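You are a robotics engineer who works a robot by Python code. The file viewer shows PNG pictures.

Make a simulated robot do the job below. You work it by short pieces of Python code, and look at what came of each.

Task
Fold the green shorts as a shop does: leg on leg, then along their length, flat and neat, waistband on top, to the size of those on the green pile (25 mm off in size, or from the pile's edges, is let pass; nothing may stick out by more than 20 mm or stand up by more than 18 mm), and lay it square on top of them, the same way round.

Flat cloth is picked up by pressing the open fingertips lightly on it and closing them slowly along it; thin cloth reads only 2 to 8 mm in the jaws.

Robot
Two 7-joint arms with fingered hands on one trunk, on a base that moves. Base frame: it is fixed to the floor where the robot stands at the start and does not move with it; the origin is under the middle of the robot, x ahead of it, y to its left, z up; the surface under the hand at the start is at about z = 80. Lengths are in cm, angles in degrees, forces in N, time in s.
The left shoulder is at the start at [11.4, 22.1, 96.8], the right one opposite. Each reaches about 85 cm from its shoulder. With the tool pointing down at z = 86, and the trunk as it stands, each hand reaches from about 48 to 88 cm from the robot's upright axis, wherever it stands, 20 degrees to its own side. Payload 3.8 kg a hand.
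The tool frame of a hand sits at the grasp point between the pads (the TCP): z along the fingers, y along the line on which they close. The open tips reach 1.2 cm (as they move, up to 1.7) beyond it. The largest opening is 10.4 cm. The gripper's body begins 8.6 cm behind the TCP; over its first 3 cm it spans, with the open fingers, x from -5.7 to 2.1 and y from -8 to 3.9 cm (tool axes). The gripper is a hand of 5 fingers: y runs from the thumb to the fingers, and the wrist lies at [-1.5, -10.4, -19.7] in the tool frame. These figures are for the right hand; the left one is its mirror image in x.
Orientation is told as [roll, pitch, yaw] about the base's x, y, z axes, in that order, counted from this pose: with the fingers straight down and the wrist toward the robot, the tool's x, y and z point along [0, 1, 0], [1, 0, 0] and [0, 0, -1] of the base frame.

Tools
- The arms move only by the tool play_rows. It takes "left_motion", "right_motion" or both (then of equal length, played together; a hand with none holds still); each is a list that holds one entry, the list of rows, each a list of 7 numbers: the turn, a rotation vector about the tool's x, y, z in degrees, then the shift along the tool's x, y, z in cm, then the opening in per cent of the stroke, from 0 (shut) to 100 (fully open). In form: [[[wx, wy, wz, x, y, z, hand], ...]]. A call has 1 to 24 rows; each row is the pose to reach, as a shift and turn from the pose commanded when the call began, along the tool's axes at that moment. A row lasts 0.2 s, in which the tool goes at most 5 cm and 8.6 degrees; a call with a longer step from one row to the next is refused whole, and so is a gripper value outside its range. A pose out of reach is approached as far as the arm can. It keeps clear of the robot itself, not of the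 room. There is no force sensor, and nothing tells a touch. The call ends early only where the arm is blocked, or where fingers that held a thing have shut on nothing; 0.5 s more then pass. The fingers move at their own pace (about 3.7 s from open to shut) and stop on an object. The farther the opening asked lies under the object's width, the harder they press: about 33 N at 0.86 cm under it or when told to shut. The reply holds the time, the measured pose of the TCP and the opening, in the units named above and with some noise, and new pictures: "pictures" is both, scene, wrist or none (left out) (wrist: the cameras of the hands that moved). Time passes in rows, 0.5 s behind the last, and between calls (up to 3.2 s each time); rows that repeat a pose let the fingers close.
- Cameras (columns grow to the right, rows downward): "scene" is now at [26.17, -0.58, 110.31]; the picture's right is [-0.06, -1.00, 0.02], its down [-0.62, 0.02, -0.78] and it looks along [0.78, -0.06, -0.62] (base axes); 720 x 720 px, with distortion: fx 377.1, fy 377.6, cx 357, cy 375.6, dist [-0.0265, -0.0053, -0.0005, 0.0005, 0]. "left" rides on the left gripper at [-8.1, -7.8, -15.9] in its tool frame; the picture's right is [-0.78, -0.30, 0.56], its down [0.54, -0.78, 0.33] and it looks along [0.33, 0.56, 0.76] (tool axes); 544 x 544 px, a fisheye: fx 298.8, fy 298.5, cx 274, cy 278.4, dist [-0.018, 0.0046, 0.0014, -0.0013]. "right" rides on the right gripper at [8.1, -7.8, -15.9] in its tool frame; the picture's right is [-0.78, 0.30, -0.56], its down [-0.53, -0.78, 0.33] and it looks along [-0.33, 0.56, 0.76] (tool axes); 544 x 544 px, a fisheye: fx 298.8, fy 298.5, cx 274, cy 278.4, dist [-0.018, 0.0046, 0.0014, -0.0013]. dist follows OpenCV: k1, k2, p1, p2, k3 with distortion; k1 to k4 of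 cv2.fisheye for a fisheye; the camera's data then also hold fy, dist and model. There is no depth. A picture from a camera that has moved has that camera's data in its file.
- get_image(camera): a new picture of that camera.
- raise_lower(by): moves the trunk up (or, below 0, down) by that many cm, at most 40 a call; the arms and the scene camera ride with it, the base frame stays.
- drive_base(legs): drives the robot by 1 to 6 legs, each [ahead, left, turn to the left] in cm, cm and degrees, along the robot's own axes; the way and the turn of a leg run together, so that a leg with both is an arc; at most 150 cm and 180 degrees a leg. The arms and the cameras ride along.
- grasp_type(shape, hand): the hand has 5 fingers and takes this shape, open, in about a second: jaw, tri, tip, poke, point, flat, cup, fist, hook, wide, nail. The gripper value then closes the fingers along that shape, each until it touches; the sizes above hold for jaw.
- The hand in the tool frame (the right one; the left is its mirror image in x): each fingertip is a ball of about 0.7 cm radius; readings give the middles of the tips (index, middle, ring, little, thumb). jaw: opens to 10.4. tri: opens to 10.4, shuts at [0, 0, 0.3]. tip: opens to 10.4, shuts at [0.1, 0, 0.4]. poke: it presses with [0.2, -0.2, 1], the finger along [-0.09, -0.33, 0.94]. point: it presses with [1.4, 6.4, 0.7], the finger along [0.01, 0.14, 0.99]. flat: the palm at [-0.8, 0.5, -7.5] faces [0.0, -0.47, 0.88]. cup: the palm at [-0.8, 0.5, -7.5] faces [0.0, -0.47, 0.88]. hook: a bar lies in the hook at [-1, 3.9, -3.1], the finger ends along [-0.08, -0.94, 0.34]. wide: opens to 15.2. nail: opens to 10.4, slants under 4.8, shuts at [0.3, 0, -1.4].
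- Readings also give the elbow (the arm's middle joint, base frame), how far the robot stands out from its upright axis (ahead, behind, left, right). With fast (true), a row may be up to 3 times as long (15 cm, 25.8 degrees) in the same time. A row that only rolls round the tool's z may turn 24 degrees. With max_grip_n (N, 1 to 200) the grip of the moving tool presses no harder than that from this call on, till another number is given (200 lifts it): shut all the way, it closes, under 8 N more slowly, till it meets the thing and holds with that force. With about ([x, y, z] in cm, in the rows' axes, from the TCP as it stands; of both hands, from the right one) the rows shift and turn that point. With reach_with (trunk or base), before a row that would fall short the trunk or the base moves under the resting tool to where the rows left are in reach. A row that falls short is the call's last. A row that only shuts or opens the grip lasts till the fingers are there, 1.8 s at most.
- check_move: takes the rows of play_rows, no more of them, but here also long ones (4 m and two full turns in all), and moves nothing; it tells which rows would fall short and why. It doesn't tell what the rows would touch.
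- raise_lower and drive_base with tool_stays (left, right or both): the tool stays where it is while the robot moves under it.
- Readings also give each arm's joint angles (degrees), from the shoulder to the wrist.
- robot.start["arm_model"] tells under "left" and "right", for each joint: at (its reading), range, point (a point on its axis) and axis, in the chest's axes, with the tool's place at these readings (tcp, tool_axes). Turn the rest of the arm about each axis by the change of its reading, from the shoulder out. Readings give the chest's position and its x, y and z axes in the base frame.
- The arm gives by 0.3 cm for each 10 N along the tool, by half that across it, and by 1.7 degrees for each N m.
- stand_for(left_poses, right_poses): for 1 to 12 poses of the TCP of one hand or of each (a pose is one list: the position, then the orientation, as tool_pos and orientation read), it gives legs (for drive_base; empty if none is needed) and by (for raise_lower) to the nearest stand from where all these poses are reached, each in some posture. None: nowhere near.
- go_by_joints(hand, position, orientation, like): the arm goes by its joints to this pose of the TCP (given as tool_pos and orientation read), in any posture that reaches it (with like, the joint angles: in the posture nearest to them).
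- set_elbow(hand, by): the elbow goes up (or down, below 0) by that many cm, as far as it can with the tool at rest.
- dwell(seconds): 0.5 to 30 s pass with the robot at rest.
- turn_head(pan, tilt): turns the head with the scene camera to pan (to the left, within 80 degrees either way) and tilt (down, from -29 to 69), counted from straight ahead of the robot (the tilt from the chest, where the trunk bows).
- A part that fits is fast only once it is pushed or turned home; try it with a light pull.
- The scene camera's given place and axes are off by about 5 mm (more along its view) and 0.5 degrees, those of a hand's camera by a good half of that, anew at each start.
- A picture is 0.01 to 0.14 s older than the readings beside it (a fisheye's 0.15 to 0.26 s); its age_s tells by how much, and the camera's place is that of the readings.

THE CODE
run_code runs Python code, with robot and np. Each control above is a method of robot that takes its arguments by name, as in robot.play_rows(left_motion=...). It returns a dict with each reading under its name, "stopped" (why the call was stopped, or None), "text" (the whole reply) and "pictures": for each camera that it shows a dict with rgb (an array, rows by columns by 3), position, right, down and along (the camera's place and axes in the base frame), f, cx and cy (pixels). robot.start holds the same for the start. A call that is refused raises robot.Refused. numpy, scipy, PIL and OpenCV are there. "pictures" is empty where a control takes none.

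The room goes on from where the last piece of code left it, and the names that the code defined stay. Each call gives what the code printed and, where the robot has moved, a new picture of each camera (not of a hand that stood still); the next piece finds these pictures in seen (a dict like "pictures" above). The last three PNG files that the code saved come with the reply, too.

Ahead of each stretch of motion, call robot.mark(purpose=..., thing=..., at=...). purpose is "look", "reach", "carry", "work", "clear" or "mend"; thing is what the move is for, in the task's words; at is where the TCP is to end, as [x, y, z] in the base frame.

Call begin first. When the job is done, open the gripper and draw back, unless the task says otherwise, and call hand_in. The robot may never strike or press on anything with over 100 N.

Request:
begin()

```text
The code runs in /workdir/runs/start0.
time: 0.0
left_tool_pos: [47.74, 21.96, 104.89]
left_orientation: [0.2, 0.1, -0.1]
left_width: 10.36
left_shape: jaw
left_fingertips: [[-0.58, 5.79, 0.28], [1.13, 5.93, 0.47], [2.82, 6.06, -0.02], [4.29, 5.72, -1.9], [-0.05, -5.92, 0.25]]
left_joint angles: [153.6, 64.4, -84.1, 116.0, 96.5, -98.4, 51.9]
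left_elbow: [22.58, 47.19, 107.31]
right_tool_pos: [53.73, -19.49, 101.21]
right_orientation: [-0.1, 0.4, -0.4]
right_width: 10.36
right_shape: jaw
right_fingertips: [[0.66, 5.87, 0.29], [-1.1, 5.93, 0.4], [-2.82, 5.92, -0.04], [-4.25, 5.68, -1.87], [0.02, -5.95, 0.21]]
right_joint angles: [132.9, 56.6, -71.4, 111.1, -96.1, 98.4, -127.1]
right_elbow: [28.32, -45.0, 104.41]
trunk travel left (down, up): [-7.4, 38.2]
robot x, y, heading: [0.02, 0.14, -0.1]
stands out: [61.0, 32.0, 54.0, 52.0]
chest position: [7.75, 0.01, 98.32]
chest axes: [[0.929, 0.0, -0.3701], [0.0, 1.0, 0.0], [0.3701, 0.0, 0.929]]
head pan, tilt: [-3.4, 16.9]
at 0 s; pictures: scene, right, left
```

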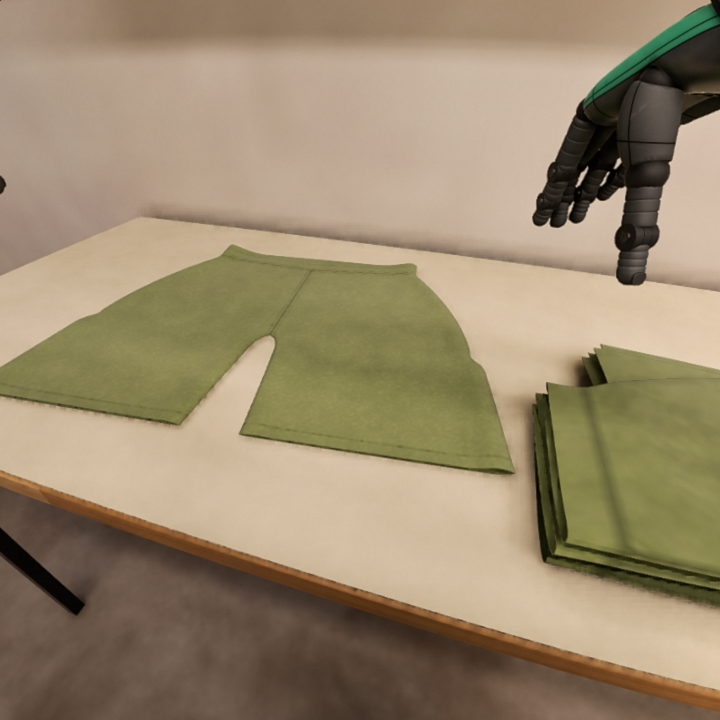

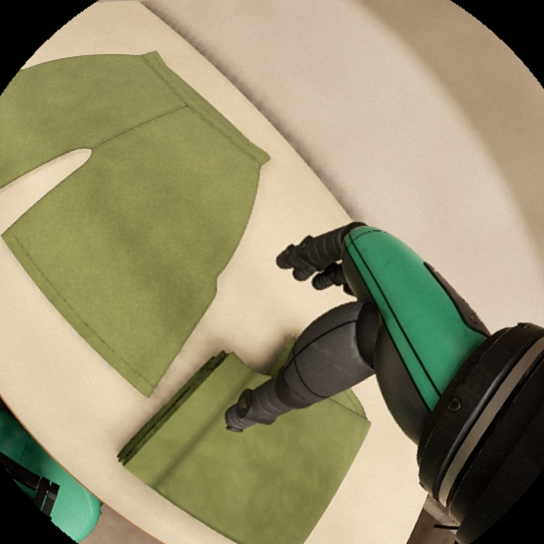

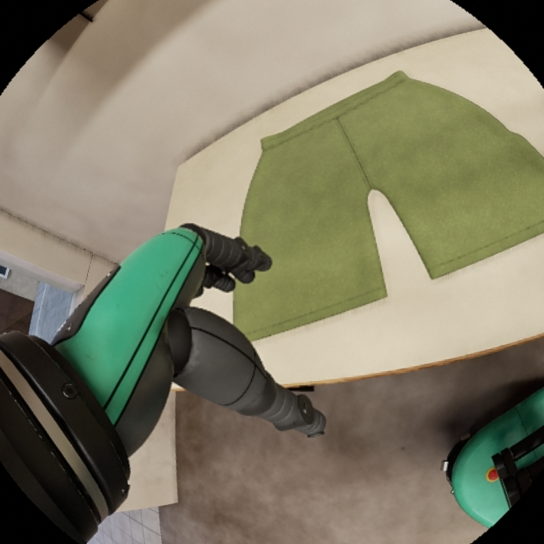

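```python
import numpy as np, cv2, json
from PIL import Image
st=robot.start
print(st.keys())
for k,p in st['pictures'].items():
    print(k,{a:(b if a!='rgb' else b.shape) for a,b in p.items()})
print(st['arm_model'])
print([m for m in dir(robot) if not m.startswith('_')])
```

```text
dict_keys(['stopped', 'text', 'time', 'left_tool_pos', 'left_orientation', 'left_width', 'left_shape', 'left_fingertips', 'left_joint angles', 'left_elbow', 'right_tool_pos', 'right_orientation', 'right_width', 'right_shape', 'right_fingertips', 'right_joint angles', 'right_elbow', 'trunk travel left (down, up)', 'robot x, y, heading', 'stands out', 'chest position', 'chest axes', 'head pan, tilt', 'pictures', 'arm_model'])
scene {'position': array([ 26.17,  -0.58, 110.31]), 'right': array([-0.0558, -0.9982,  0.0222]), 'down': array([-0.6234,  0.0174, -0.7817]), 'along': array([ 0.7799, -0.0574, -0.6233]), 'f': 377.1, 'cx': 357.0, 'cy': 375.6, 'fy': 377.6, 'dist': array([-0.0265, -0.0053, -0.0005,  0.0005,  0.    ]), 'model': 'radial', 'age_s': 0.041, 'rgb': (720, 720, 3)}
right {'position': array([ 46.12, -11.34, 117.14]), 'right': array([ 0.2931, -0.777 ,  0.5571]), 'down': array([-0.7838, -0.529 , -0.3254]), 'along': array([ 0.5475, -0.3412, -0.764 ]), 'f': 298.8, 'cx': 274.0, 'cy': 278.4, 'fy': 298.5, 'dist': array([-0.018 ,  0.0046,  0.0014, -0.0013]), 'model': 'fisheye', 'age_s': 0.207, 'rgb': (544, 544, 3)}
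left {'position': array([ 39.93,  13.86, 120.81]), 'right': array([-0.3003, -0.7735, -0.5582]), 'down': array([-0.775 ,  0.539 , -0.3299]), 'along': array([ 0.556 ,  0.3335, -0.7613]), 'f': 298.8, 'cx': 274.0, 'cy': 278.4, 'fy': 298.5, 'dist': array([-0.018 ,  0.0046,  0.0014, -0.0013]), 'model': 'fisheye', 'age_s': 0.232, 'rgb': (544, 544, 3)}
{'left': {'at': [153.59, 64.42, -84.14, 115.98, 96.46, -98.41, 51.89], 'range': [[-66.0, 170.0], [-23.0, 147.0], [-147.0, 147.0], [2.0, 144.0], [-164.0, 164.0], [-115.0, 115.0], [-172.0, 172.0]], 'point': [[3.96, 15.21, 0.02], [3.96, 22.11, 0.02], [5.64, 30.01, 3.4], [10.47, 47.18, 13.82], [13.4, 40.82, 22.18], [17.68, 23.4, 35.43], [22.38, 23.4, 32.57]], 'axis': [[0.0, -1.0, 0.0], [-0.8958, 0.0, 0.4445], [-0.1919, -0.902, -0.3868], [0.932, -0.0441, -0.3596], [-0.1922, 0.7813, -0.5939], [-0.41, -0.6137, -0.6747], [-0.8539, -0.0017, 0.5204]], 'slides': [False, False, False, False, False, False, False], 'tcp': [34.66, 21.95, 20.94], 'tool_axes': [[0.0008, 1.0, 0.0046], [0.9295, -0.0025, 0.3687], [0.3687, 0.004, -0.9295]]}, 'right': {'at': [132.89, 56.63, -71.44, 111.08, -96.09, 98.42, -127.1], 'range': [[-66.0, 170.0], [-23.0, 147.0], [-147.0, 147.0], [2.0, 144.0], [-164.0, 164.0], [-115.0, 115.0], [-172.0, 172.0]], 'point': [[3.96, -15.21, 0.01], [3.96, -22.11, 0.01], [7.49, -29.43, 3.3], [16.8, -44.96, 13.23], [20.33, -38.45, 21.24], [24.66, -20.9, 34.3], [29.34, -20.92, 31.41]], 'axis': [[0.0, -1.0, 0.0], [0.6808, 0.0, -0.7325], [0.4029, -0.8351, 0.3745], [-0.8401, -0.1751, 0.5133], [0.1939, 0.7869, 0.5858], [-0.4145, 0.6069, -0.6781], [0.8511, -0.0052, -0.5249]], 'slides': [False, False, False, False, False, False, False], 'tcp': [41.57, -19.49, 19.73], 'tool_axes': [[0.0068, 1.0, 0.0012], [0.9314, -0.0068, 0.3639], [0.3639, -0.0014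, -0.9314]]}}
['Refused', 'start']
at 0 s; pictures: none, as the robot has not moved
```

```python
def Kof(p): return np.array([[p['f'],0,p['cx']],[0,p['fy'],p['cy']],[0,0,1.]])
def Rof(p): return np.array([p['right'],p['down'],p['along']])
def ray(p,uv):
    uv=np.array(uv,float).reshape(-1,1,2)
    if p['model']=='fisheye': n=cv2.fisheye.undistortPoints(uv,Kof(p),np.array(p['dist'],float))
    else: n=cv2.undistortPoints(uv,Kof(p),np.array(p['dist'],float))
    n=n.reshape(-1,2); d=np.c_[n,np.ones(len(n))]@Rof(p)
    return d/np.linalg.norm(d,axis=1,keepdims=True)
def onz(p,uv,z):
    d=ray(p,uv); o=np.array(p['position'])
    return o+d*((z-o[2])/d[:,2])[:,None]
def proj(p,P):
    P=np.array(P,float).reshape(-1,3); c=(P-np.array(p['position']))@Rof(p).T
    D=np.array(p['dist'],float)
    if p['model']=='fisheye':
        r=np.hypot(c[:,0],c[:,1]); th=np.arctan2(r,c[:,2])
        td=th*(1+D[0]*th**2+D[1]*th**4+D[2]*th**6+D[3]*th**8)
        s=td/np.maximum(r,1e-9); x=c[:,0]*s;y=c[:,1]*s
        bad=th>1.4
    else:
        bad=c[:,2]<1e-3
        z=np.where(bad,1,c[:,2]); a=c[:,0]/z;b=c[:,1]/z;r2=a*a+b*b
        bad|=r2>2.5
        k=1+D[0]*r2+D[1]*r2**2+D[4]*r2**3
        x=a*k+2*D[2]*a*b+D[3]*(r2+2*a*a); y=b*k+D[2]*(r2+2*b*b)+2*D[3]*a*b
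    uv=np.c_[x*p['f']+p['cx'],y*p['fy']+p['cy']]; uv[bad]=-1e4
    return uv
def tri(obs):
    A=np.zeros((3,3));b=np.zeros(3);L=[]
    for p,uv in obs:
        d=ray(p,uv)[0];o=np.array(p['position']);M=np.eye(3)-np.outer(d,d);A+=M;b+=M@o;L.append((M,o))
    X=np.linalg.solve(A,b)
    return X.round(2),[round(float(np.linalg.norm(M@(X-o))),2) for M,o in L]
def ortho(p,z,xr=(30,110),yr=(-55,65),s=8,grid=True):
    xs=np.arange(xr[1],xr[0],-1/s);ys=np.arange(yr[1],yr[0],-1/s)
    X,Y=np.meshgrid(xs,ys,indexing='ij')
    uv=proj(p,np.c_[X.ravel(),Y.ravel(),np.full(X.size,z)]).astype(np.float32)
    im=cv2.remap(np.ascontiguousarray(p['rgb']),uv[:,0].reshape(X.shape),uv[:,1].reshape(X.shape),cv2.INTER_CUBIC)
    if grid:
        ov=im.copy()
        for x in range(int(np.ceil(xr[0]/10))*10,int(xr[1])+1,10):
            r=int(round((xr[1]-x)*s));cv2.line(ov,(0,r),(im.shape[1],r),(0,0,255),1);cv2.putText(im,str(x),(2,r-2),0,0.45,(255,0,0),1);cv2.putText(ov,str(x),(2,r-2),0,0.45,(255,0,0),1)
        for y in range(int(np.ceil(yr[0]/10))*10,int(yr[1])+1,10):
            c=int(round((yr[1]-y)*s));cv2.line(ov,(c,0),(c,im.shape[0]),(0,0,255),1);cv2.putText(im,str(y),(c+2,12),0,0.45,(255,0,0),1);cv2.putText(ov,str(y),(c+2,12),0,0.45,(255,0,0),1)
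        im=cv2.addWeighted(im,0.7,ov,0.3,0)
    return im
def save(im,n): Image.fromarray(im).save(n)
def crop(p,u0,v0,u1,v1,k=4):
    im=cv2.resize(p['rgb'][v0:v1,u0:u1],None,fx=k,fy=k,interpolation=cv2.INTER_CUBIC)
    return im
P0=st['pictures']
S,Rr,L=P0['scene'],P0['right'],P0['left']
print('waistR',tri([(S,(415,264)),(Rr,(270,158)),(L,(402,71))]))
print('waistL',tri([(S,(231,244)),(Rr,(156,51)),(L,(261,139))]))
print('crotch',tri([(S,(270,335)),(Rr,(91,150)),(L,(373,189))]))
print('Rinner',tri([(S,(239,434)),(Rr,(2,235)),(L,(433,279))]))
print('Linner',tri([(S,(181,424)),(L,(387,296))]))
print('Router',tri([(S,(515,473)),(Rr,(150,397))]))
print('tablecorner',tri([(S,(140,217)),(L,(178,166))]))
for k in P0: save(ortho(P0[k],80),f'o_{k}.png')
```

```text
waistR (array([ 95.61, -16.7 ,  81.75]), [0.49, 0.5, 0.19])
waistL (array([105.95,  20.43,  81.82]), [0.62, 0.7, 0.09])
crotch (array([72.96,  8.46, 80.56]), [0.32, 0.24, 0.11])
Rinner (array([54.15,  9.46, 80.28]), [0.29, 0.3, 0.3])
Linner (array([55.48, 16.18, 80.61]), [0.03, 0.03])
Router (array([ 47.91, -17.98,  80.4 ]), [0.06, 0.06])
tablecorner (array([130.61,  49.47,  81.08]), [0.2, 0.2])
at 0 s; pictures: o_scene.png, o_right.png, o_left.png
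```

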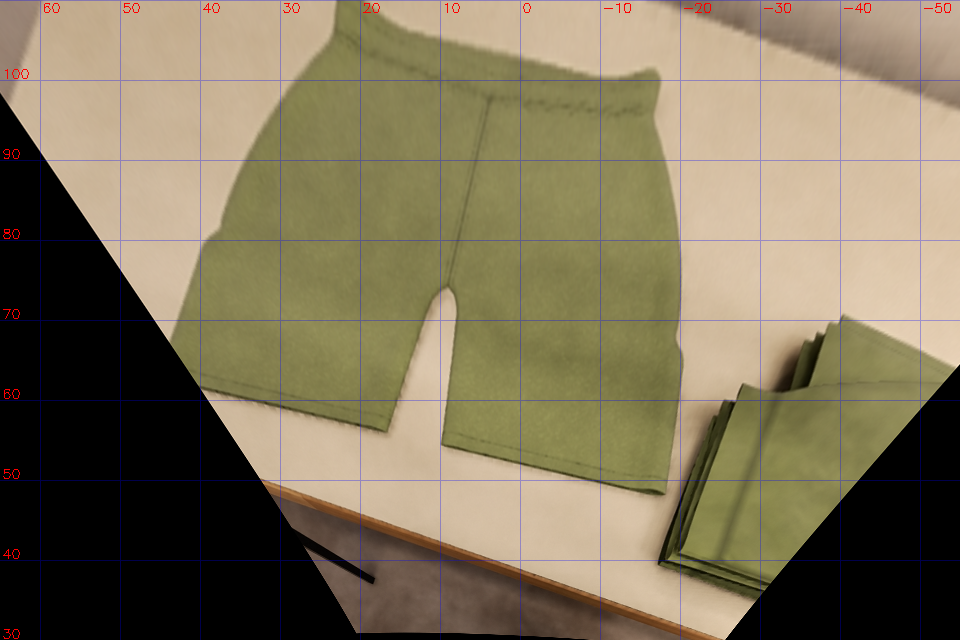

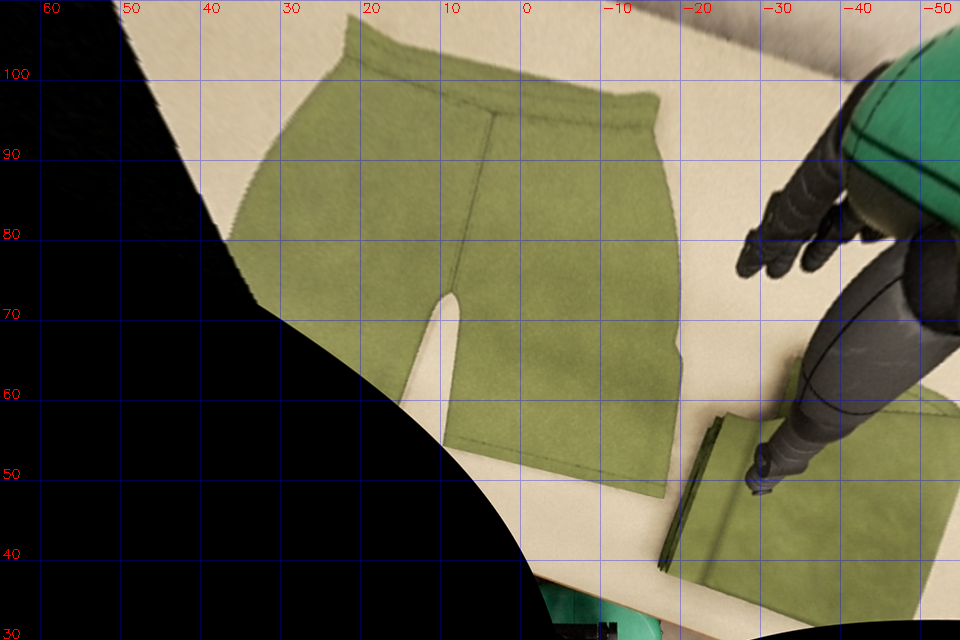

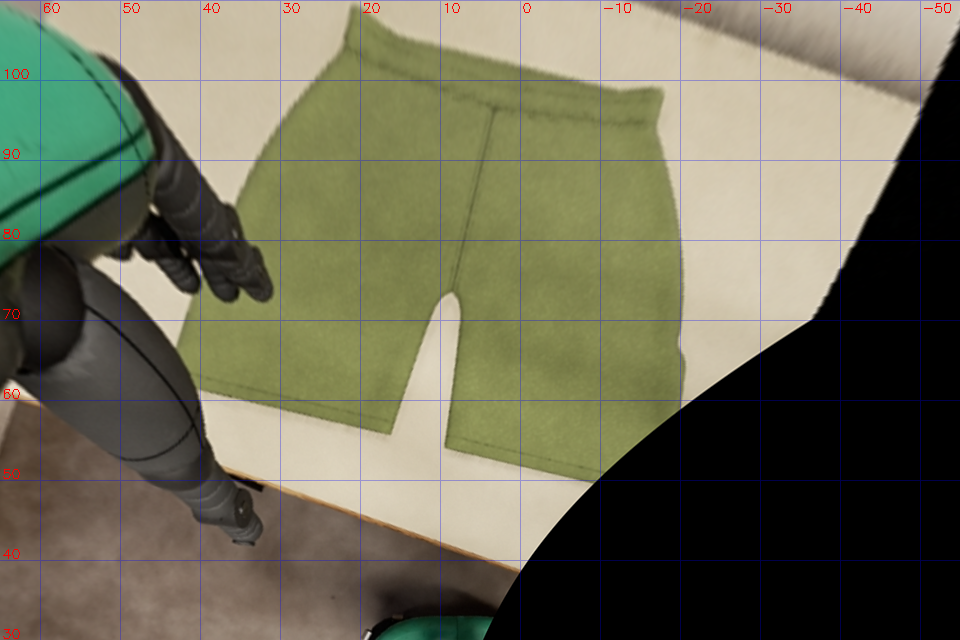

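```python
robot.mark(purpose="look",thing="green pile",at=[53.7,-19.5,101.2])
r=robot.turn_head(pan=-48,tilt=30)
print(r['text'])
S1=r['pictures']['scene']
save(ortho(S1,84,xr=(15,85),yr=(-70,0),s=12),'o1.png')
save(crop(Rr,100,320,400,544,4),'c1.png')
```

```text
time: 1.5
left_tool_pos: [47.74, 21.96, 104.89]
left_orientation: [0.2, 0.1, -0.1]
left_width: 10.36
left_shape: jaw
left_fingertips: [[-0.58, 5.79, 0.28], [1.13, 5.93, 0.47], [2.82, 6.06, -0.02], [4.29, 5.72, -1.9], [-0.05, -5.92, 0.25]]
left_joint angles: [153.6, 64.4, -84.1, 116.0, 96.5, -98.4, 51.9]
left_elbow: [22.58, 47.19, 107.31]
right_tool_pos: [53.72, -19.49, 101.21]
right_orientation: [-0.1, 0.4, -0.4]
right_width: 10.36
right_shape: jaw
right_fingertips: [[0.66, 5.87, 0.29], [-1.1, 5.93, 0.4], [-2.82, 5.92, -0.04], [-4.25, 5.68, -1.87], [0.02, -5.95, 0.21]]
right_joint angles: [132.9, 56.6, -71.4, 111.1, -96.1, 98.4, -127.1]
right_elbow: [28.32, -45.0, 104.41]
trunk travel left (down, up): [-7.4, 38.2]
robot x, y, heading: [0.02, 0.14, -0.1]
stands out: [61.0, 32.0, 54.0, 52.0]
chest position: [7.75, 0.01, 98.32]
chest axes: [[0.929, 0.0, -0.3701], [0.0, 1.0, 0.0], [0.3701, 0.0, 0.929]]
head pan, tilt: [-48.0, 29.9]
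at 2 s; pictures: scene, o1.png, c1.png
```

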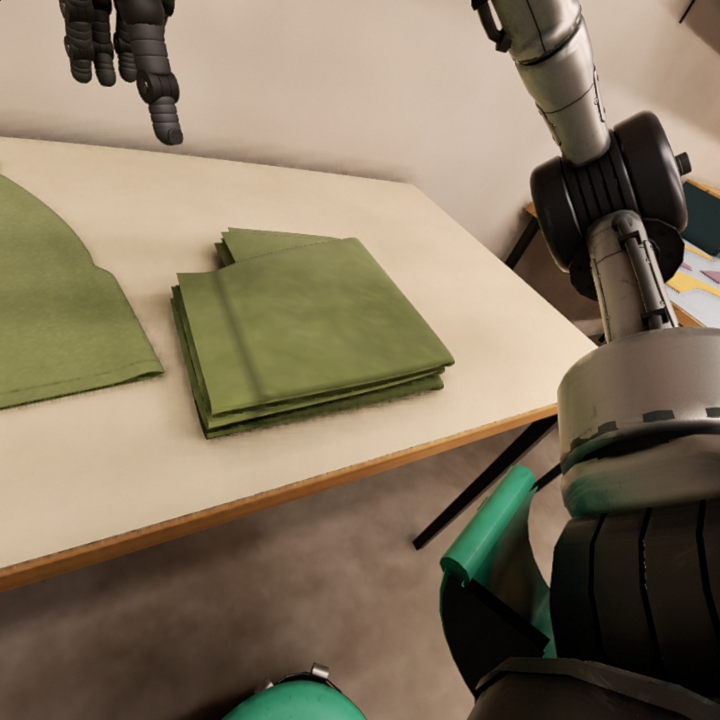

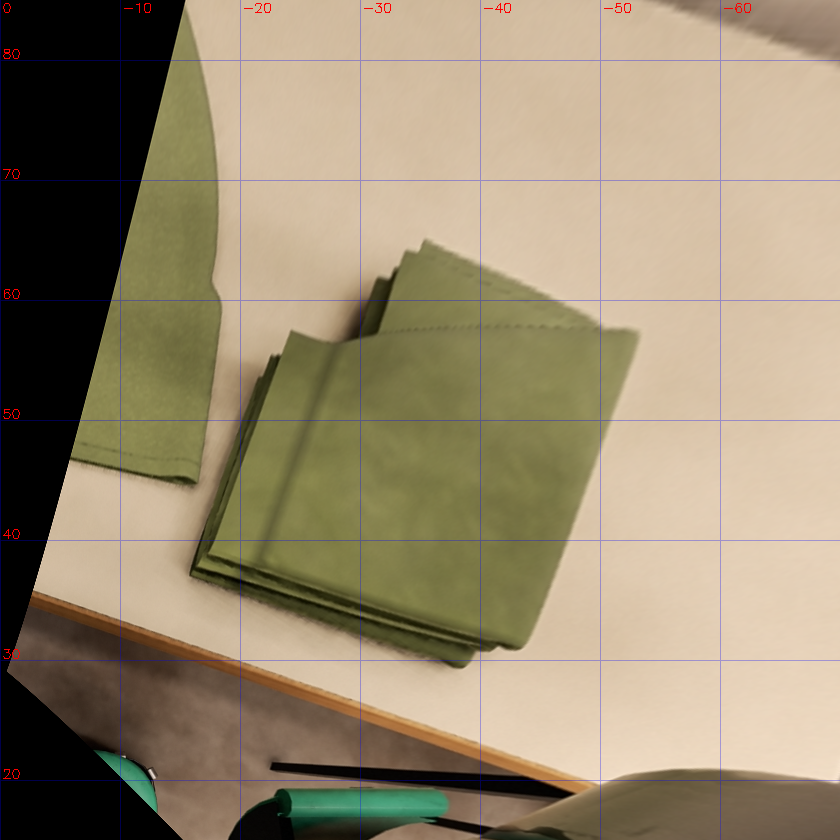

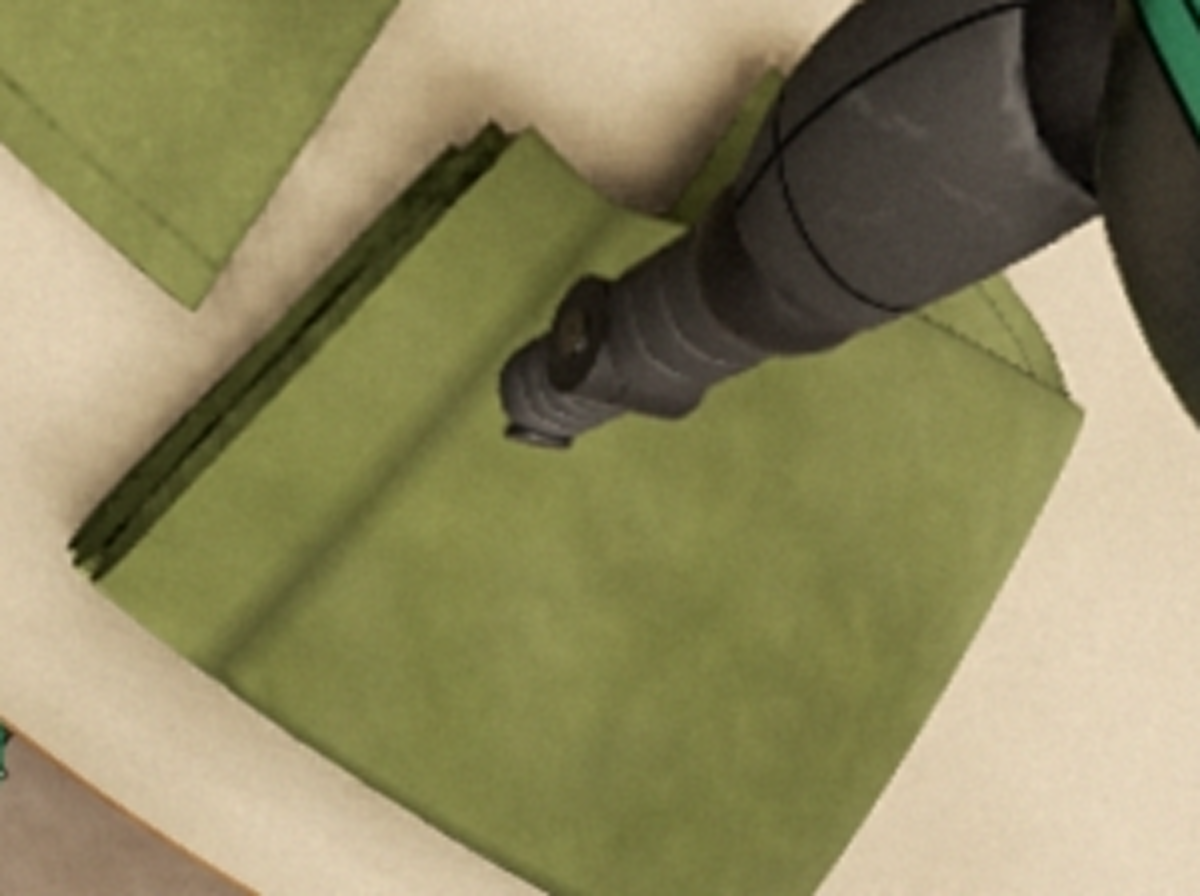

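```python
print({a:b for a,b in S1.items() if a!='rgb'})
def avgimg(cam,n=6):
    ps=[robot.get_image(camera=cam) for i in range(n)]
    ps=[(q['pictures'][cam] if 'pictures' in q else q) for q in ps]
    p=dict(ps[-1]); p['rgb']=np.mean([q['rgb'] for q in ps],0).round().astype(np.uint8); return p
S1=avgimg('scene'); Rr=avgimg('right'); L=avgimg('left')
def gam(im,g=0.7): return (255*(im/255.)**g).astype(np.uint8)
save(gam(crop(S1,150,210,470,450,4)),'c1.png')
save(gam(crop(S,500,320,720,620,4)),'c2.png')
```

```text
{'position': array([ 22.21,  -6.94, 109.54]), 'right': array([-0.69  , -0.6695,  0.2749]), 'down': array([-0.631 ,  0.3704, -0.6817]), 'along': array([ 0.3546, -0.6438, -0.678 ]), 'f': 377.1, 'cx': 357.0, 'cy': 375.6, 'fy': 377.6, 'dist': array([-0.0265, -0.0053, -0.0005,  0.0005,  0.    ]), 'model': 'radial', 'age_s': 0.035}
at 2 s; pictures: c1.png, c2.png
```

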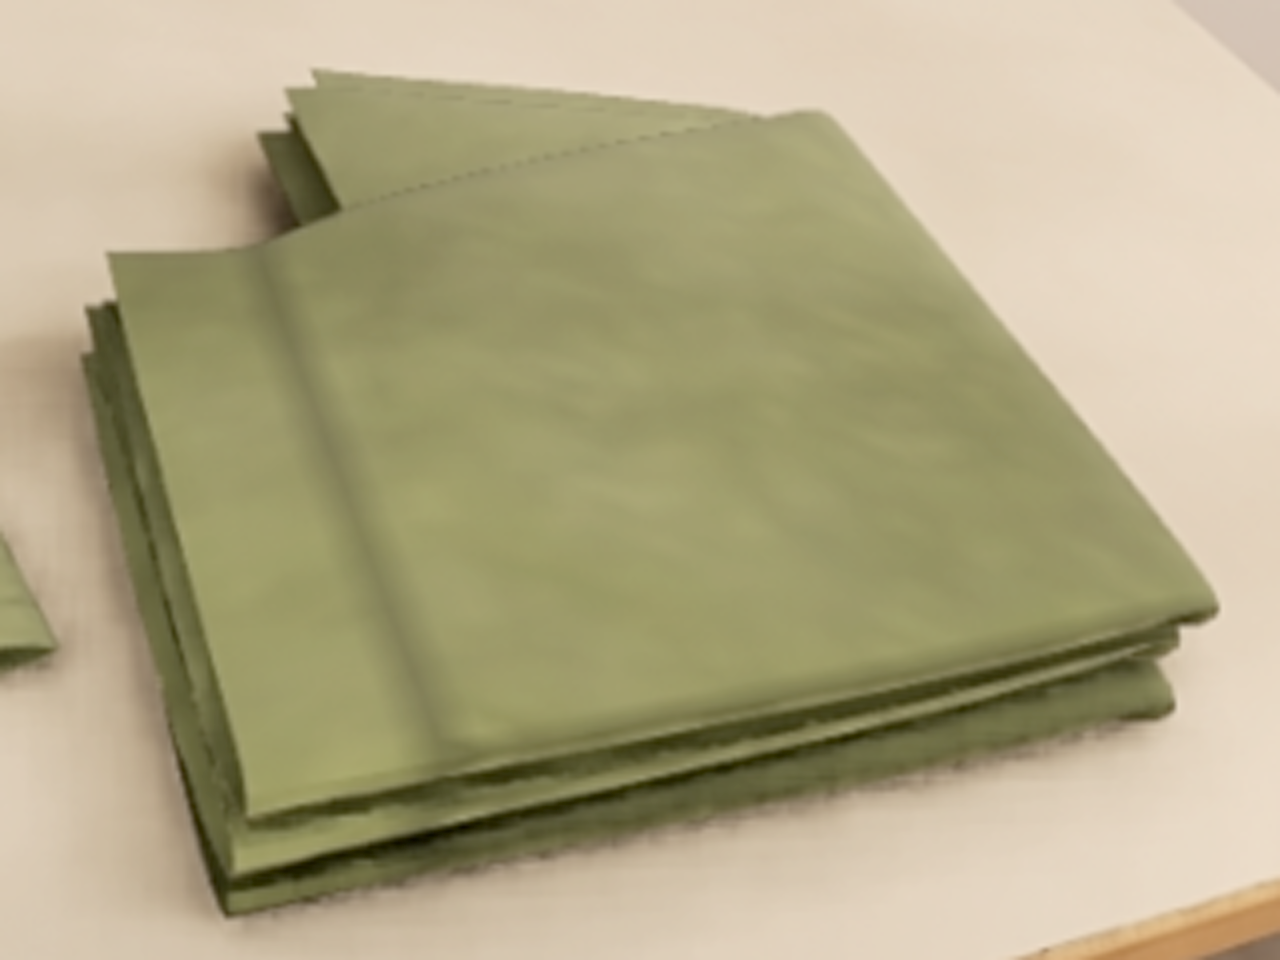

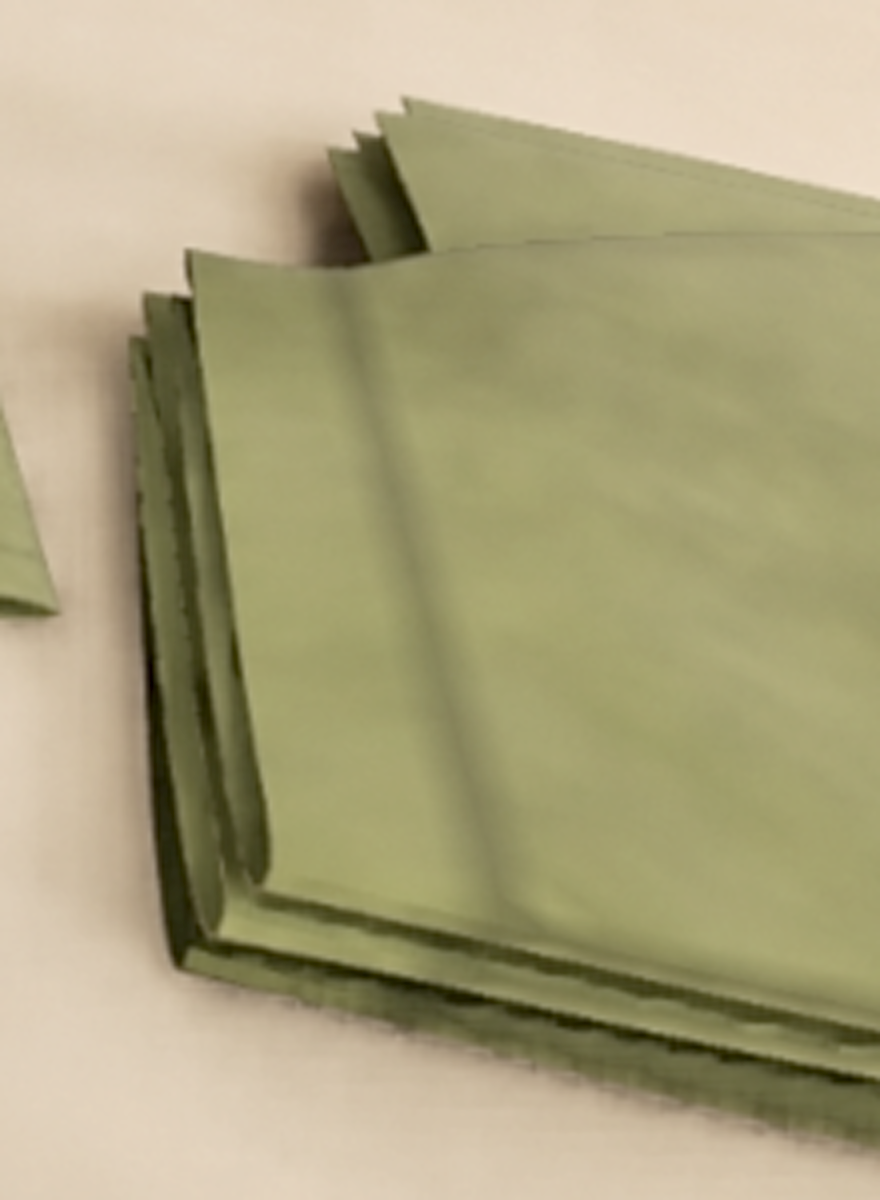

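```python
import time
def c1(u,v): return (150+(u+.5)/4-.5,210+(v+.5)/4-.5)
def c2(u,v): return (500+(u+.5)/4-.5,320+(v+.5)/4-.5)
def c3(u,v): return (100+(u+.5)/4-.5,320+(v+.5)/4-.5)
print('waist far',tri([(S1,c1(108,253)),(S,c2(190,250)),(Rr,c3(532,128))]))
print('waist near',tri([(S1,c1(248,815)),(S,c2(265,885)),(Rr,c3(95,582))]))
print('fold far',tri([(S1,c1(825,112)),(Rr,c3(1085,410))]))
print('hem corner',tri([(S1,c1(313,69)),(S,c2(404,96))]))
print('band near',tri([(S1,c1(440,765)),(S,c2(505,925)),(Rr,c3(220,672))]))
print('band far',tri([(S1,c1(262,245)),(S,c2(340,268)),(Rr,c3(620,203))]))
print('bottom near',tri([(S1,c1(228,915)),(S,c2(178,968)),(Rr,c3(70,548))]))
robot.mark(purpose="look",thing="table edge",at=[53.7,-19.5,101.2])
r=robot.turn_head(pan=5,tilt=58)
S2=r['pictures']['scene']; print({a:b for a,b in S2.items() if a!='rgb'})
```

```text
waist far (array([ 57.1 , -24.15,  84.22]), [0.09, 0.06, 0.13])
waist near (array([ 39.23, -17.55,  83.64]), [0.08, 0.06, 0.05])
fold far (array([ 56.03, -51.61,  84.85]), [0.04, 0.04])
hem corner (array([ 65.37, -35.58,  83.74]), [0.08, 0.08])
band near (array([ 38.1 , -21.52,  83.86]), [0.17, 0.05, 0.13])
band far (array([ 56.23, -28.09,  84.12]), [0.05, 0.02, 0.05])
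bottom near (array([ 39.26, -17.1 ,  80.33]), [0.03, 0.08, 0.08])
{'position': array([ 21.42,   0.61, 105.44]), 'right': array([ 0.0796, -0.9963, -0.0317]), 'down': array([-0.981 , -0.0726, -0.1802]), 'along': array([ 0.1772,  0.0454, -0.9831]), 'f': 377.1, 'cx': 357.0, 'cy': 375.6, 'fy': 377.6, 'dist': array([-0.0265, -0.0053, -0.0005,  0.0005,  0.    ]), 'model': 'radial', 'age_s': 0.03}
at 3 s; pictures: scene
```

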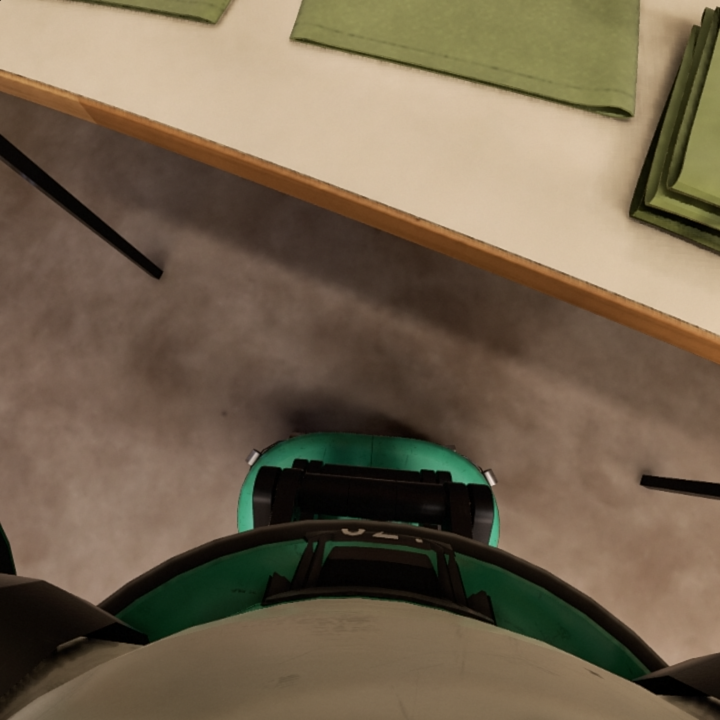

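```python
print('legs',onz(S2,[(160,275),(643,481)],0).round(1), onz(S,[(80,612)],0).round(1), onz(S1,[(417,545)],0).round(1))
print('edge',onz(S2,[(0,70),(360,200),(719,334)],80).round(1))
print('edge S1',onz(S1,[(0,567),(555,404),(413,183),(597,345)],80).round(1))
print('edge L',onz(L,[(178,166),(176,388)],80).round(1))
print('base',onz(S2,[(375,432),(238,510),(498,530),(252,457),(490,478)],25).round(1))
print('hem',onz(S2,[(290,39),(634,118),(218,24)],80.3).round(2))
print('Rinner',tri([(S2,(290,39)),(Rr,(2,235)),(L,(433,279))]))
print('Router',tri([(S2,(634,117)),(Rr,c3(195,310)),(S1,c1(57,650))]))
print('Linner',tri([(S2,(218,23)),(L,(387,296))]))
save(crop(L,220,50,544,360,3),'c1.png')
save(crop(Rr,0,30,300,410,3),'c2.png')
save(gam(crop(S,0,220,540,490,2)),'c3.png')
```

```text
legs [[ 67.3  68.5  -0. ]
 [ 17.3 -73.7   0. ]] [[66.4 68.   0. ]] [[ 17.5 -74.8   0. ]]
edge [[ 51.6  36.3  80. ]
 [ 39.4   2.6  80. ]
 [ 30.8 -23.2  80. ]]
edge S1 [[  38.    -2.1   80. ]
 [  19.3  -56.    80. ]
 [  81.5 -103.2   80. ]
 [  19.7  -80.2   80. ]]
edge L [[133.4  50.4  80. ]
 [ 60.7  62.6  80. ]]
base [[ 24.2  -0.4  25. ]
 [  5.9  26.7  25. ]
 [  6.6 -26.5  25. ]
 [ 16.9  25.1  25. ]
 [ 16.6 -24.6  25. ]]
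hem [[ 54.23   9.71  80.3 ]
 [ 47.96 -18.23  80.3 ]
 [ 55.84  16.25  80.3 ]]
Rinner (array([54.15,  9.43, 80.32]), [0.26, 0.28, 0.3])
Router (array([ 47.71, -17.82,  80.63]), [0.16, 0.05, 0.16])
Linner (array([55.5 , 16.14, 80.6 ]), [0.07, 0.07])
at 3 s; pictures: c1.png, c2.png, c3.png
```

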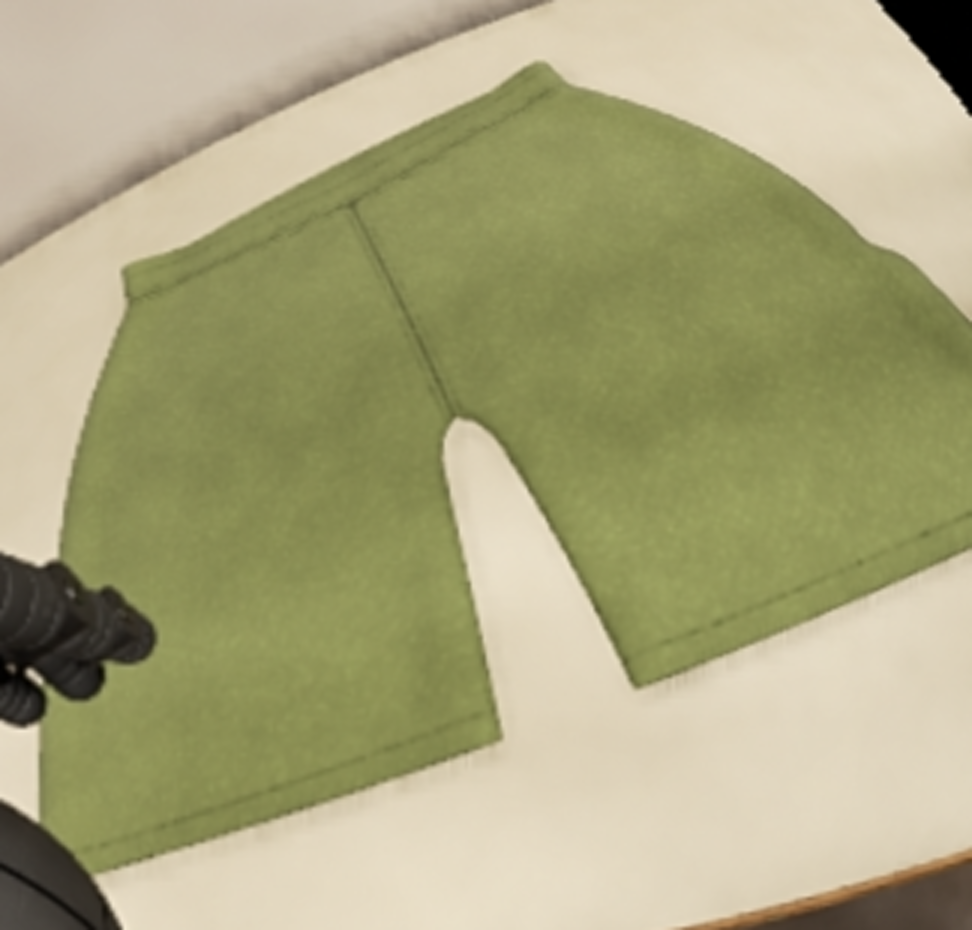

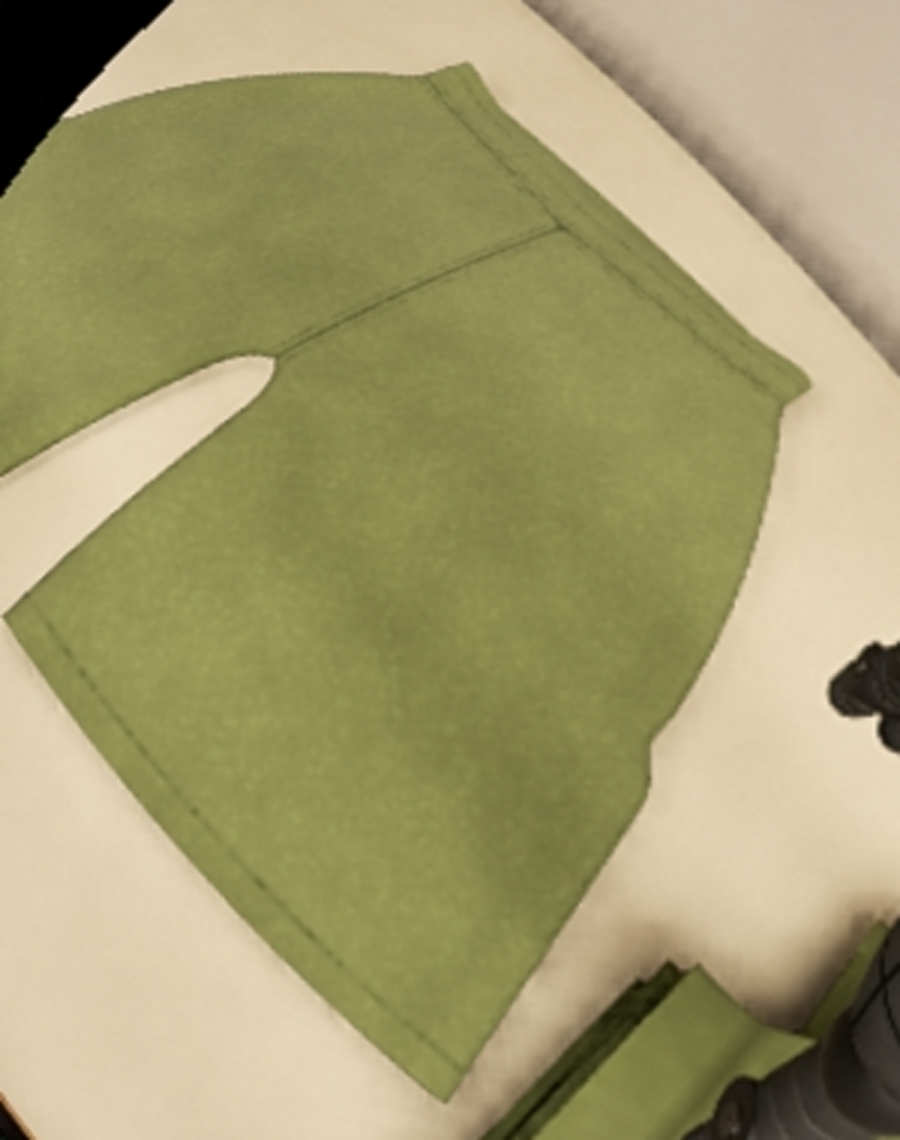

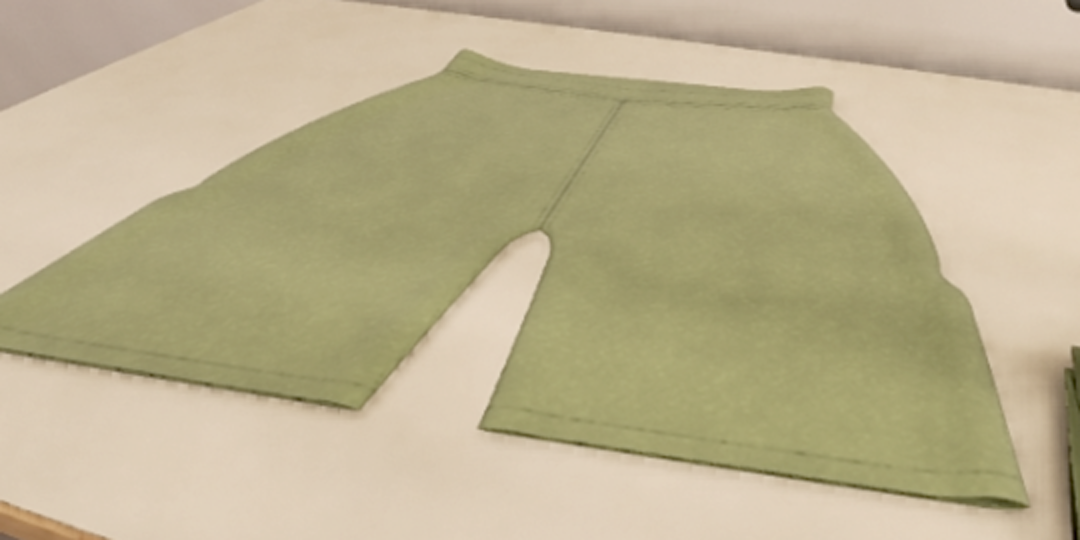

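```python
from scipy.spatial.transform import Rotation as Rot, Slerp
def Rz(a): return Rot.from_euler('z',a,degrees=True).as_matrix()
def Rx(a): return Rot.from_euler('x',a,degrees=True).as_matrix()
def Ry(a): return Rot.from_euler('y',a,degrees=True).as_matrix()
R0=np.array([[0,1,0],[1,0,0],[0,0,-1.]]).T
def ori2R(o): return Rot.from_euler('xyz',o,degrees=True).as_matrix()@R0
def R2ori(R): return Rot.from_matrix(R@R0.T).as_euler('xyz',degrees=True)
print(np.array(st['right_tool_pos'])+ori2R(st['right_orientation'])@[8.1,-7.8,-15.9],P0['right']['position'])
class Fr:
    def __init__(s,o,a): s.o=np.array([o[0],o[1],0.]);s.a=a;s.R=Rz(a)
    def w(s,p): return np.array(p,float)@s.R.T+s.o
    def l(s,p): return (np.array(p,float)-s.o)@s.R
FS=Fr((54.9,12.85),-12.8)
def orthoF(p,F,z,ur,vr,s=12,step=5):
    us=np.arange(ur[1],ur[0],-1/s);vs=np.arange(vr[1],vr[0],-1/s)
    U,V=np.meshgrid(us,vs,indexing='ij')
    uv=proj(p,F.w(np.c_[U.ravel(),V.ravel(),np.full(U.size,z)])).astype(np.float32)
    im=cv2.remap(np.ascontiguousarray(p['rgb']),uv[:,0].reshape(U.shape),uv[:,1].reshape(U.shape),cv2.INTER_CUBIC)
    ov=im.copy()
    for x in range(int(np.ceil(ur[0]/step))*step,int(ur[1])+1,step):
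        r=int(round((ur[1]-x)*s));cv2.line(ov,(0,r),(im.shape[1],r),(0,0,255),1)
        for q in (im,ov): cv2.putText(q,str(x),(2,r-2),0,0.45,(255,0,0),1)
    for y in range(int(np.ceil(vr[0]/step))*step,int(vr[1])+1,step):
        c=int(round((vr[1]-y)*s));cv2.line(ov,(c,0),(c,im.shape[0]),(0,0,255),1)
        for q in (im,ov): cv2.putText(q,str(y),(c+2,12),0,0.45,(255,0,0),1)
    return cv2.addWeighted(im,0.75,ov,0.25,0)
save(orthoF(L,FS,80.5,(-5,55),(-40,40)),'c1.png')
save(orthoF(Rr,FS,80.5,(-5,55),(-40,40)),'c2.png')
# pile frame: u toward the waistband, v toward the centre fold; origin at the near corner of the fold end
print(onz(S1,[c1(1218,605),c1(248,815),c1(440,765),c1(1000,655)],84.1).round(1),onz(S1,[c1(1218,605)],84.6))
FP=Fr((30.5,-42.6),71)
save(orthoF(S1,FP,84.2,(-5,35),(-38,5),s=20),'c3.png')
```

```text
[ 46.09802249 -11.30878142 117.14990533] [ 46.12 -11.34 117.14]
[[ 31.  -43.4  84.1]
 [ 38.9 -17.3  84.1]
 [ 37.9 -21.2  84.1]
 [ 33.3 -35.5  84.1]] [[ 30.85673494 -42.63941191  84.6       ]]
at 3 s; pictures: c1.png, c2.png, c3.png
```

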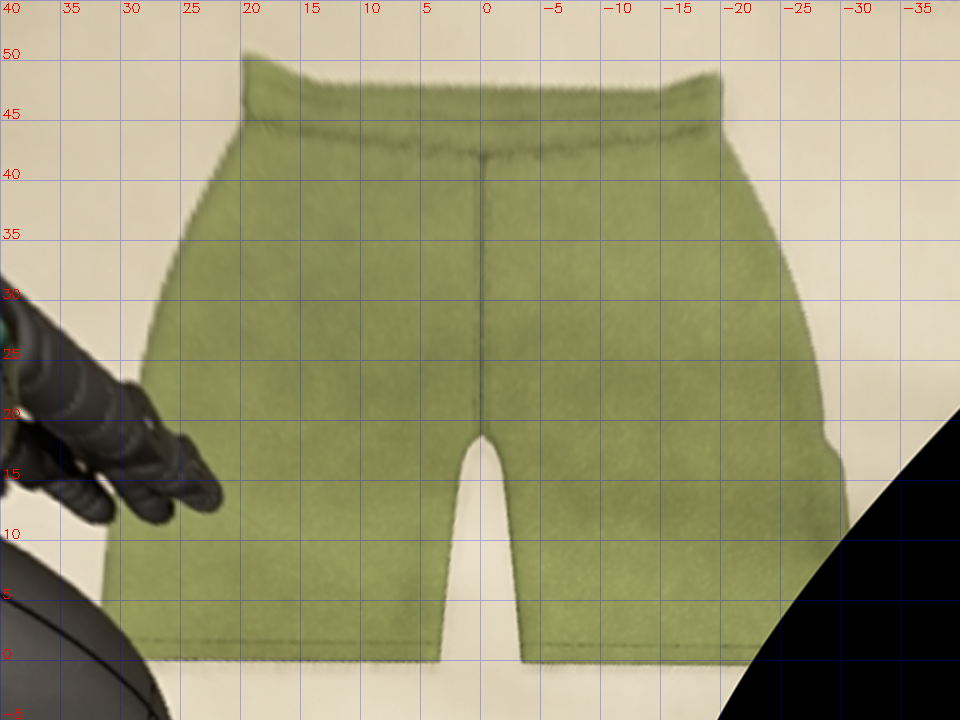

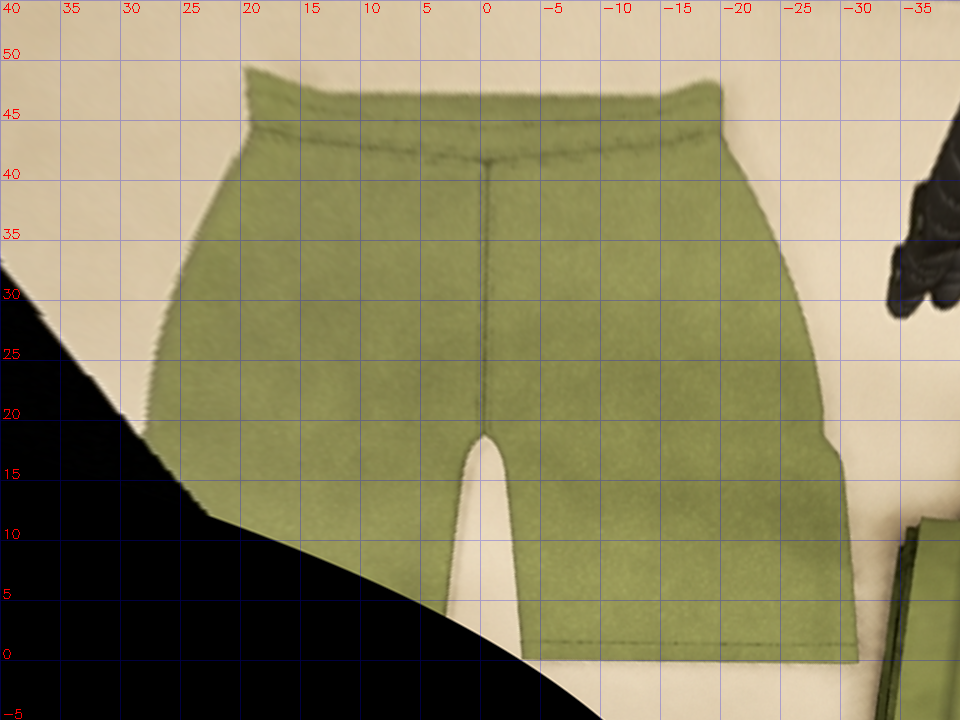

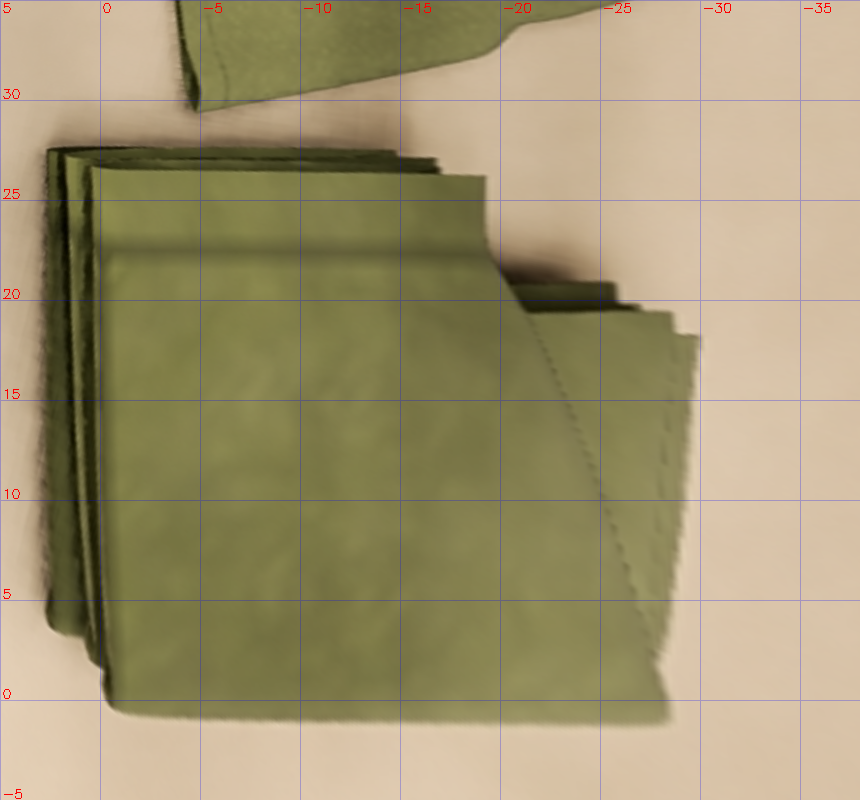

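```python
AM=st['arm_model']
def rodr(a,t):
    K=np.array([[0,-a[2],a[1]],[a[2],0,-a[0]],[-a[1],a[0],0]]);return np.eye(3)+np.sin(t)*K+(1-np.cos(t))*K@K
ARM={}
for h in AM:
    m=AM[h];ax=np.array(m['axis']);ax/=np.linalg.norm(ax,axis=1,keepdims=True)
    T=np.array(m['tool_axes']).T;U,_,Vt=np.linalg.svd(T)
    ARM[h]=dict(at=np.array(m['at']),rng=np.array(m['range']),pt=np.array(m['point']),ax=ax,tcp=np.array(m['tcp']),T=U@Vt)
def fk(h,q):
    m=ARM[h];R=np.eye(3);t=np.zeros(3);pts=[];axs=[]
    for i in range(7):
        p=R@m['pt'][i]+t;a=R@m['ax'][i];pts.append(p);axs.append(a)
        Q=rodr(a,np.radians(q[i]-m['at'][i]));R=Q@R;t=Q@(t-p)+p
    return R@m['tcp']+t,R@m['T'],np.array(pts),np.array(axs)
def ik(h,p,R,q0,it=60):
    m=ARM[h];q=np.array(q0,float);lo,hi=m['rng'][:,0]+3,m['rng'][:,1]-3;mid=(lo+hi)/2;half=(hi-lo)/2
    for k in range(it):
        P,T,pts,axs=fk(h,q);e=np.r_[p-P,20*Rot.from_matrix(R@T.T).as_rotvec()]
        J=np.r_[np.cross(axs,P-pts).T,20*axs.T]
        W=np.ones(7)
        for rep in range(2):
            Jw=J*W;Ji=Jw.T@np.linalg.inv(Jw@Jw.T+2*np.eye(6))
            x=(q-mid)/half
            dq=W*(Ji@e+(np.eye(7)-np.linalg.pinv(Jw)@Jw)@(-0.15*x**5)*(k<it-15))
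            bad=((q>=hi-1e-6)&(dq>0))|((q<=lo+1e-6)&(dq<0))
            if not bad.any(): break
            W[bad]=1e-3
        dq*=min(1,0.3/max(np.abs(dq).max(),1e-9));q=np.clip(q+np.degrees(dq),lo,hi)
        if k>8 and np.abs(dq).max()<2e-3: break
    P,T,pts,axs=fk(h,q);e=np.r_[p-P,20*Rot.from_matrix(R@T.T).as_rotvec()]
    return q,np.linalg.norm(e),pts
CH0=(np.array(st['chest position'])-[0.02,0.14,0],np.array(st['chest axes']).T)
def pose(F,p,yaw=0,roll=0,pitch=0):
    # roll about the frame's u axis (+: fingers point to +v), pitch(-: fingers forward)
    return F.w(p),F.R@Rx(roll)@Rz(yaw)@Ry(pitch)@R0
def pl(P): return [round(float(x),2) for x in list(P[0])+list(R2ori(P[1]))]
print(pose(FS,[0,0,0],roll=30)[1][:,2],pose(FS,[0,0,0],pitch=-30)[1][:,2])
Ls=[pose(FS,[4,30,81.5]),pose(FS,[4,0,108]),pose(FS,[4,-30,83],roll=25)]
Rs=[pose(FS,[43,18,81.5]),pose(FS,[43,0,96]),pose(FS,[43,-18,83],roll=25)]
for a,b,n in ((Ls,Rs,'L hem'),(Rs,Ls,'R hem')):
    for idx in ([0],[0,1],[1,2],[2],[0,1,2]):
        try:
            r=robot.stand_for(left_poses=[pl(a[i]) for i in idx],right_poses=[pl(b[i]) for i in idx]);print(n,idx,r['text'] if isinstance(r,dict) else r)
        except Exception as e: print(n,idx,e)
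```

```text
[ 0.11077425  0.48757468 -0.8660254 ] [ 0.48757468 -0.11077425 -0.8660254 ]
L hem [0] legs: [[22.5, 22.5, 0.0], [0.0, 0.0, 30.0]]
by: 0.0
L hem [0, 1] legs: [[30.0, 30.0, 0.0], [0.0, 0.0, 15.0]]
by: 10.0
L hem [1, 2] legs: None
by: None
L hem [2] legs: [[22.5, 0.0, 0.0]]
by: 10.0
L hem [0, 1, 2] legs: None
by: None
R hem [0] legs: [[30.0, 37.5, 0.0], [0.0, 0.0, -15.0]]
by: 0.0
R hem [0, 1] legs: None
by: None
R hem [1, 2] legs: [[22.5, 15.0, 0.0], [0.0, 0.0, -60.0]]
by: 10.0
R hem [2] legs: [[15.0, -7.5, 0.0], [0.0, 0.0, -30.0]]
by: 0.0
R hem [0, 1, 2] legs: None
by: None
at 3 s; pictures: scene
```

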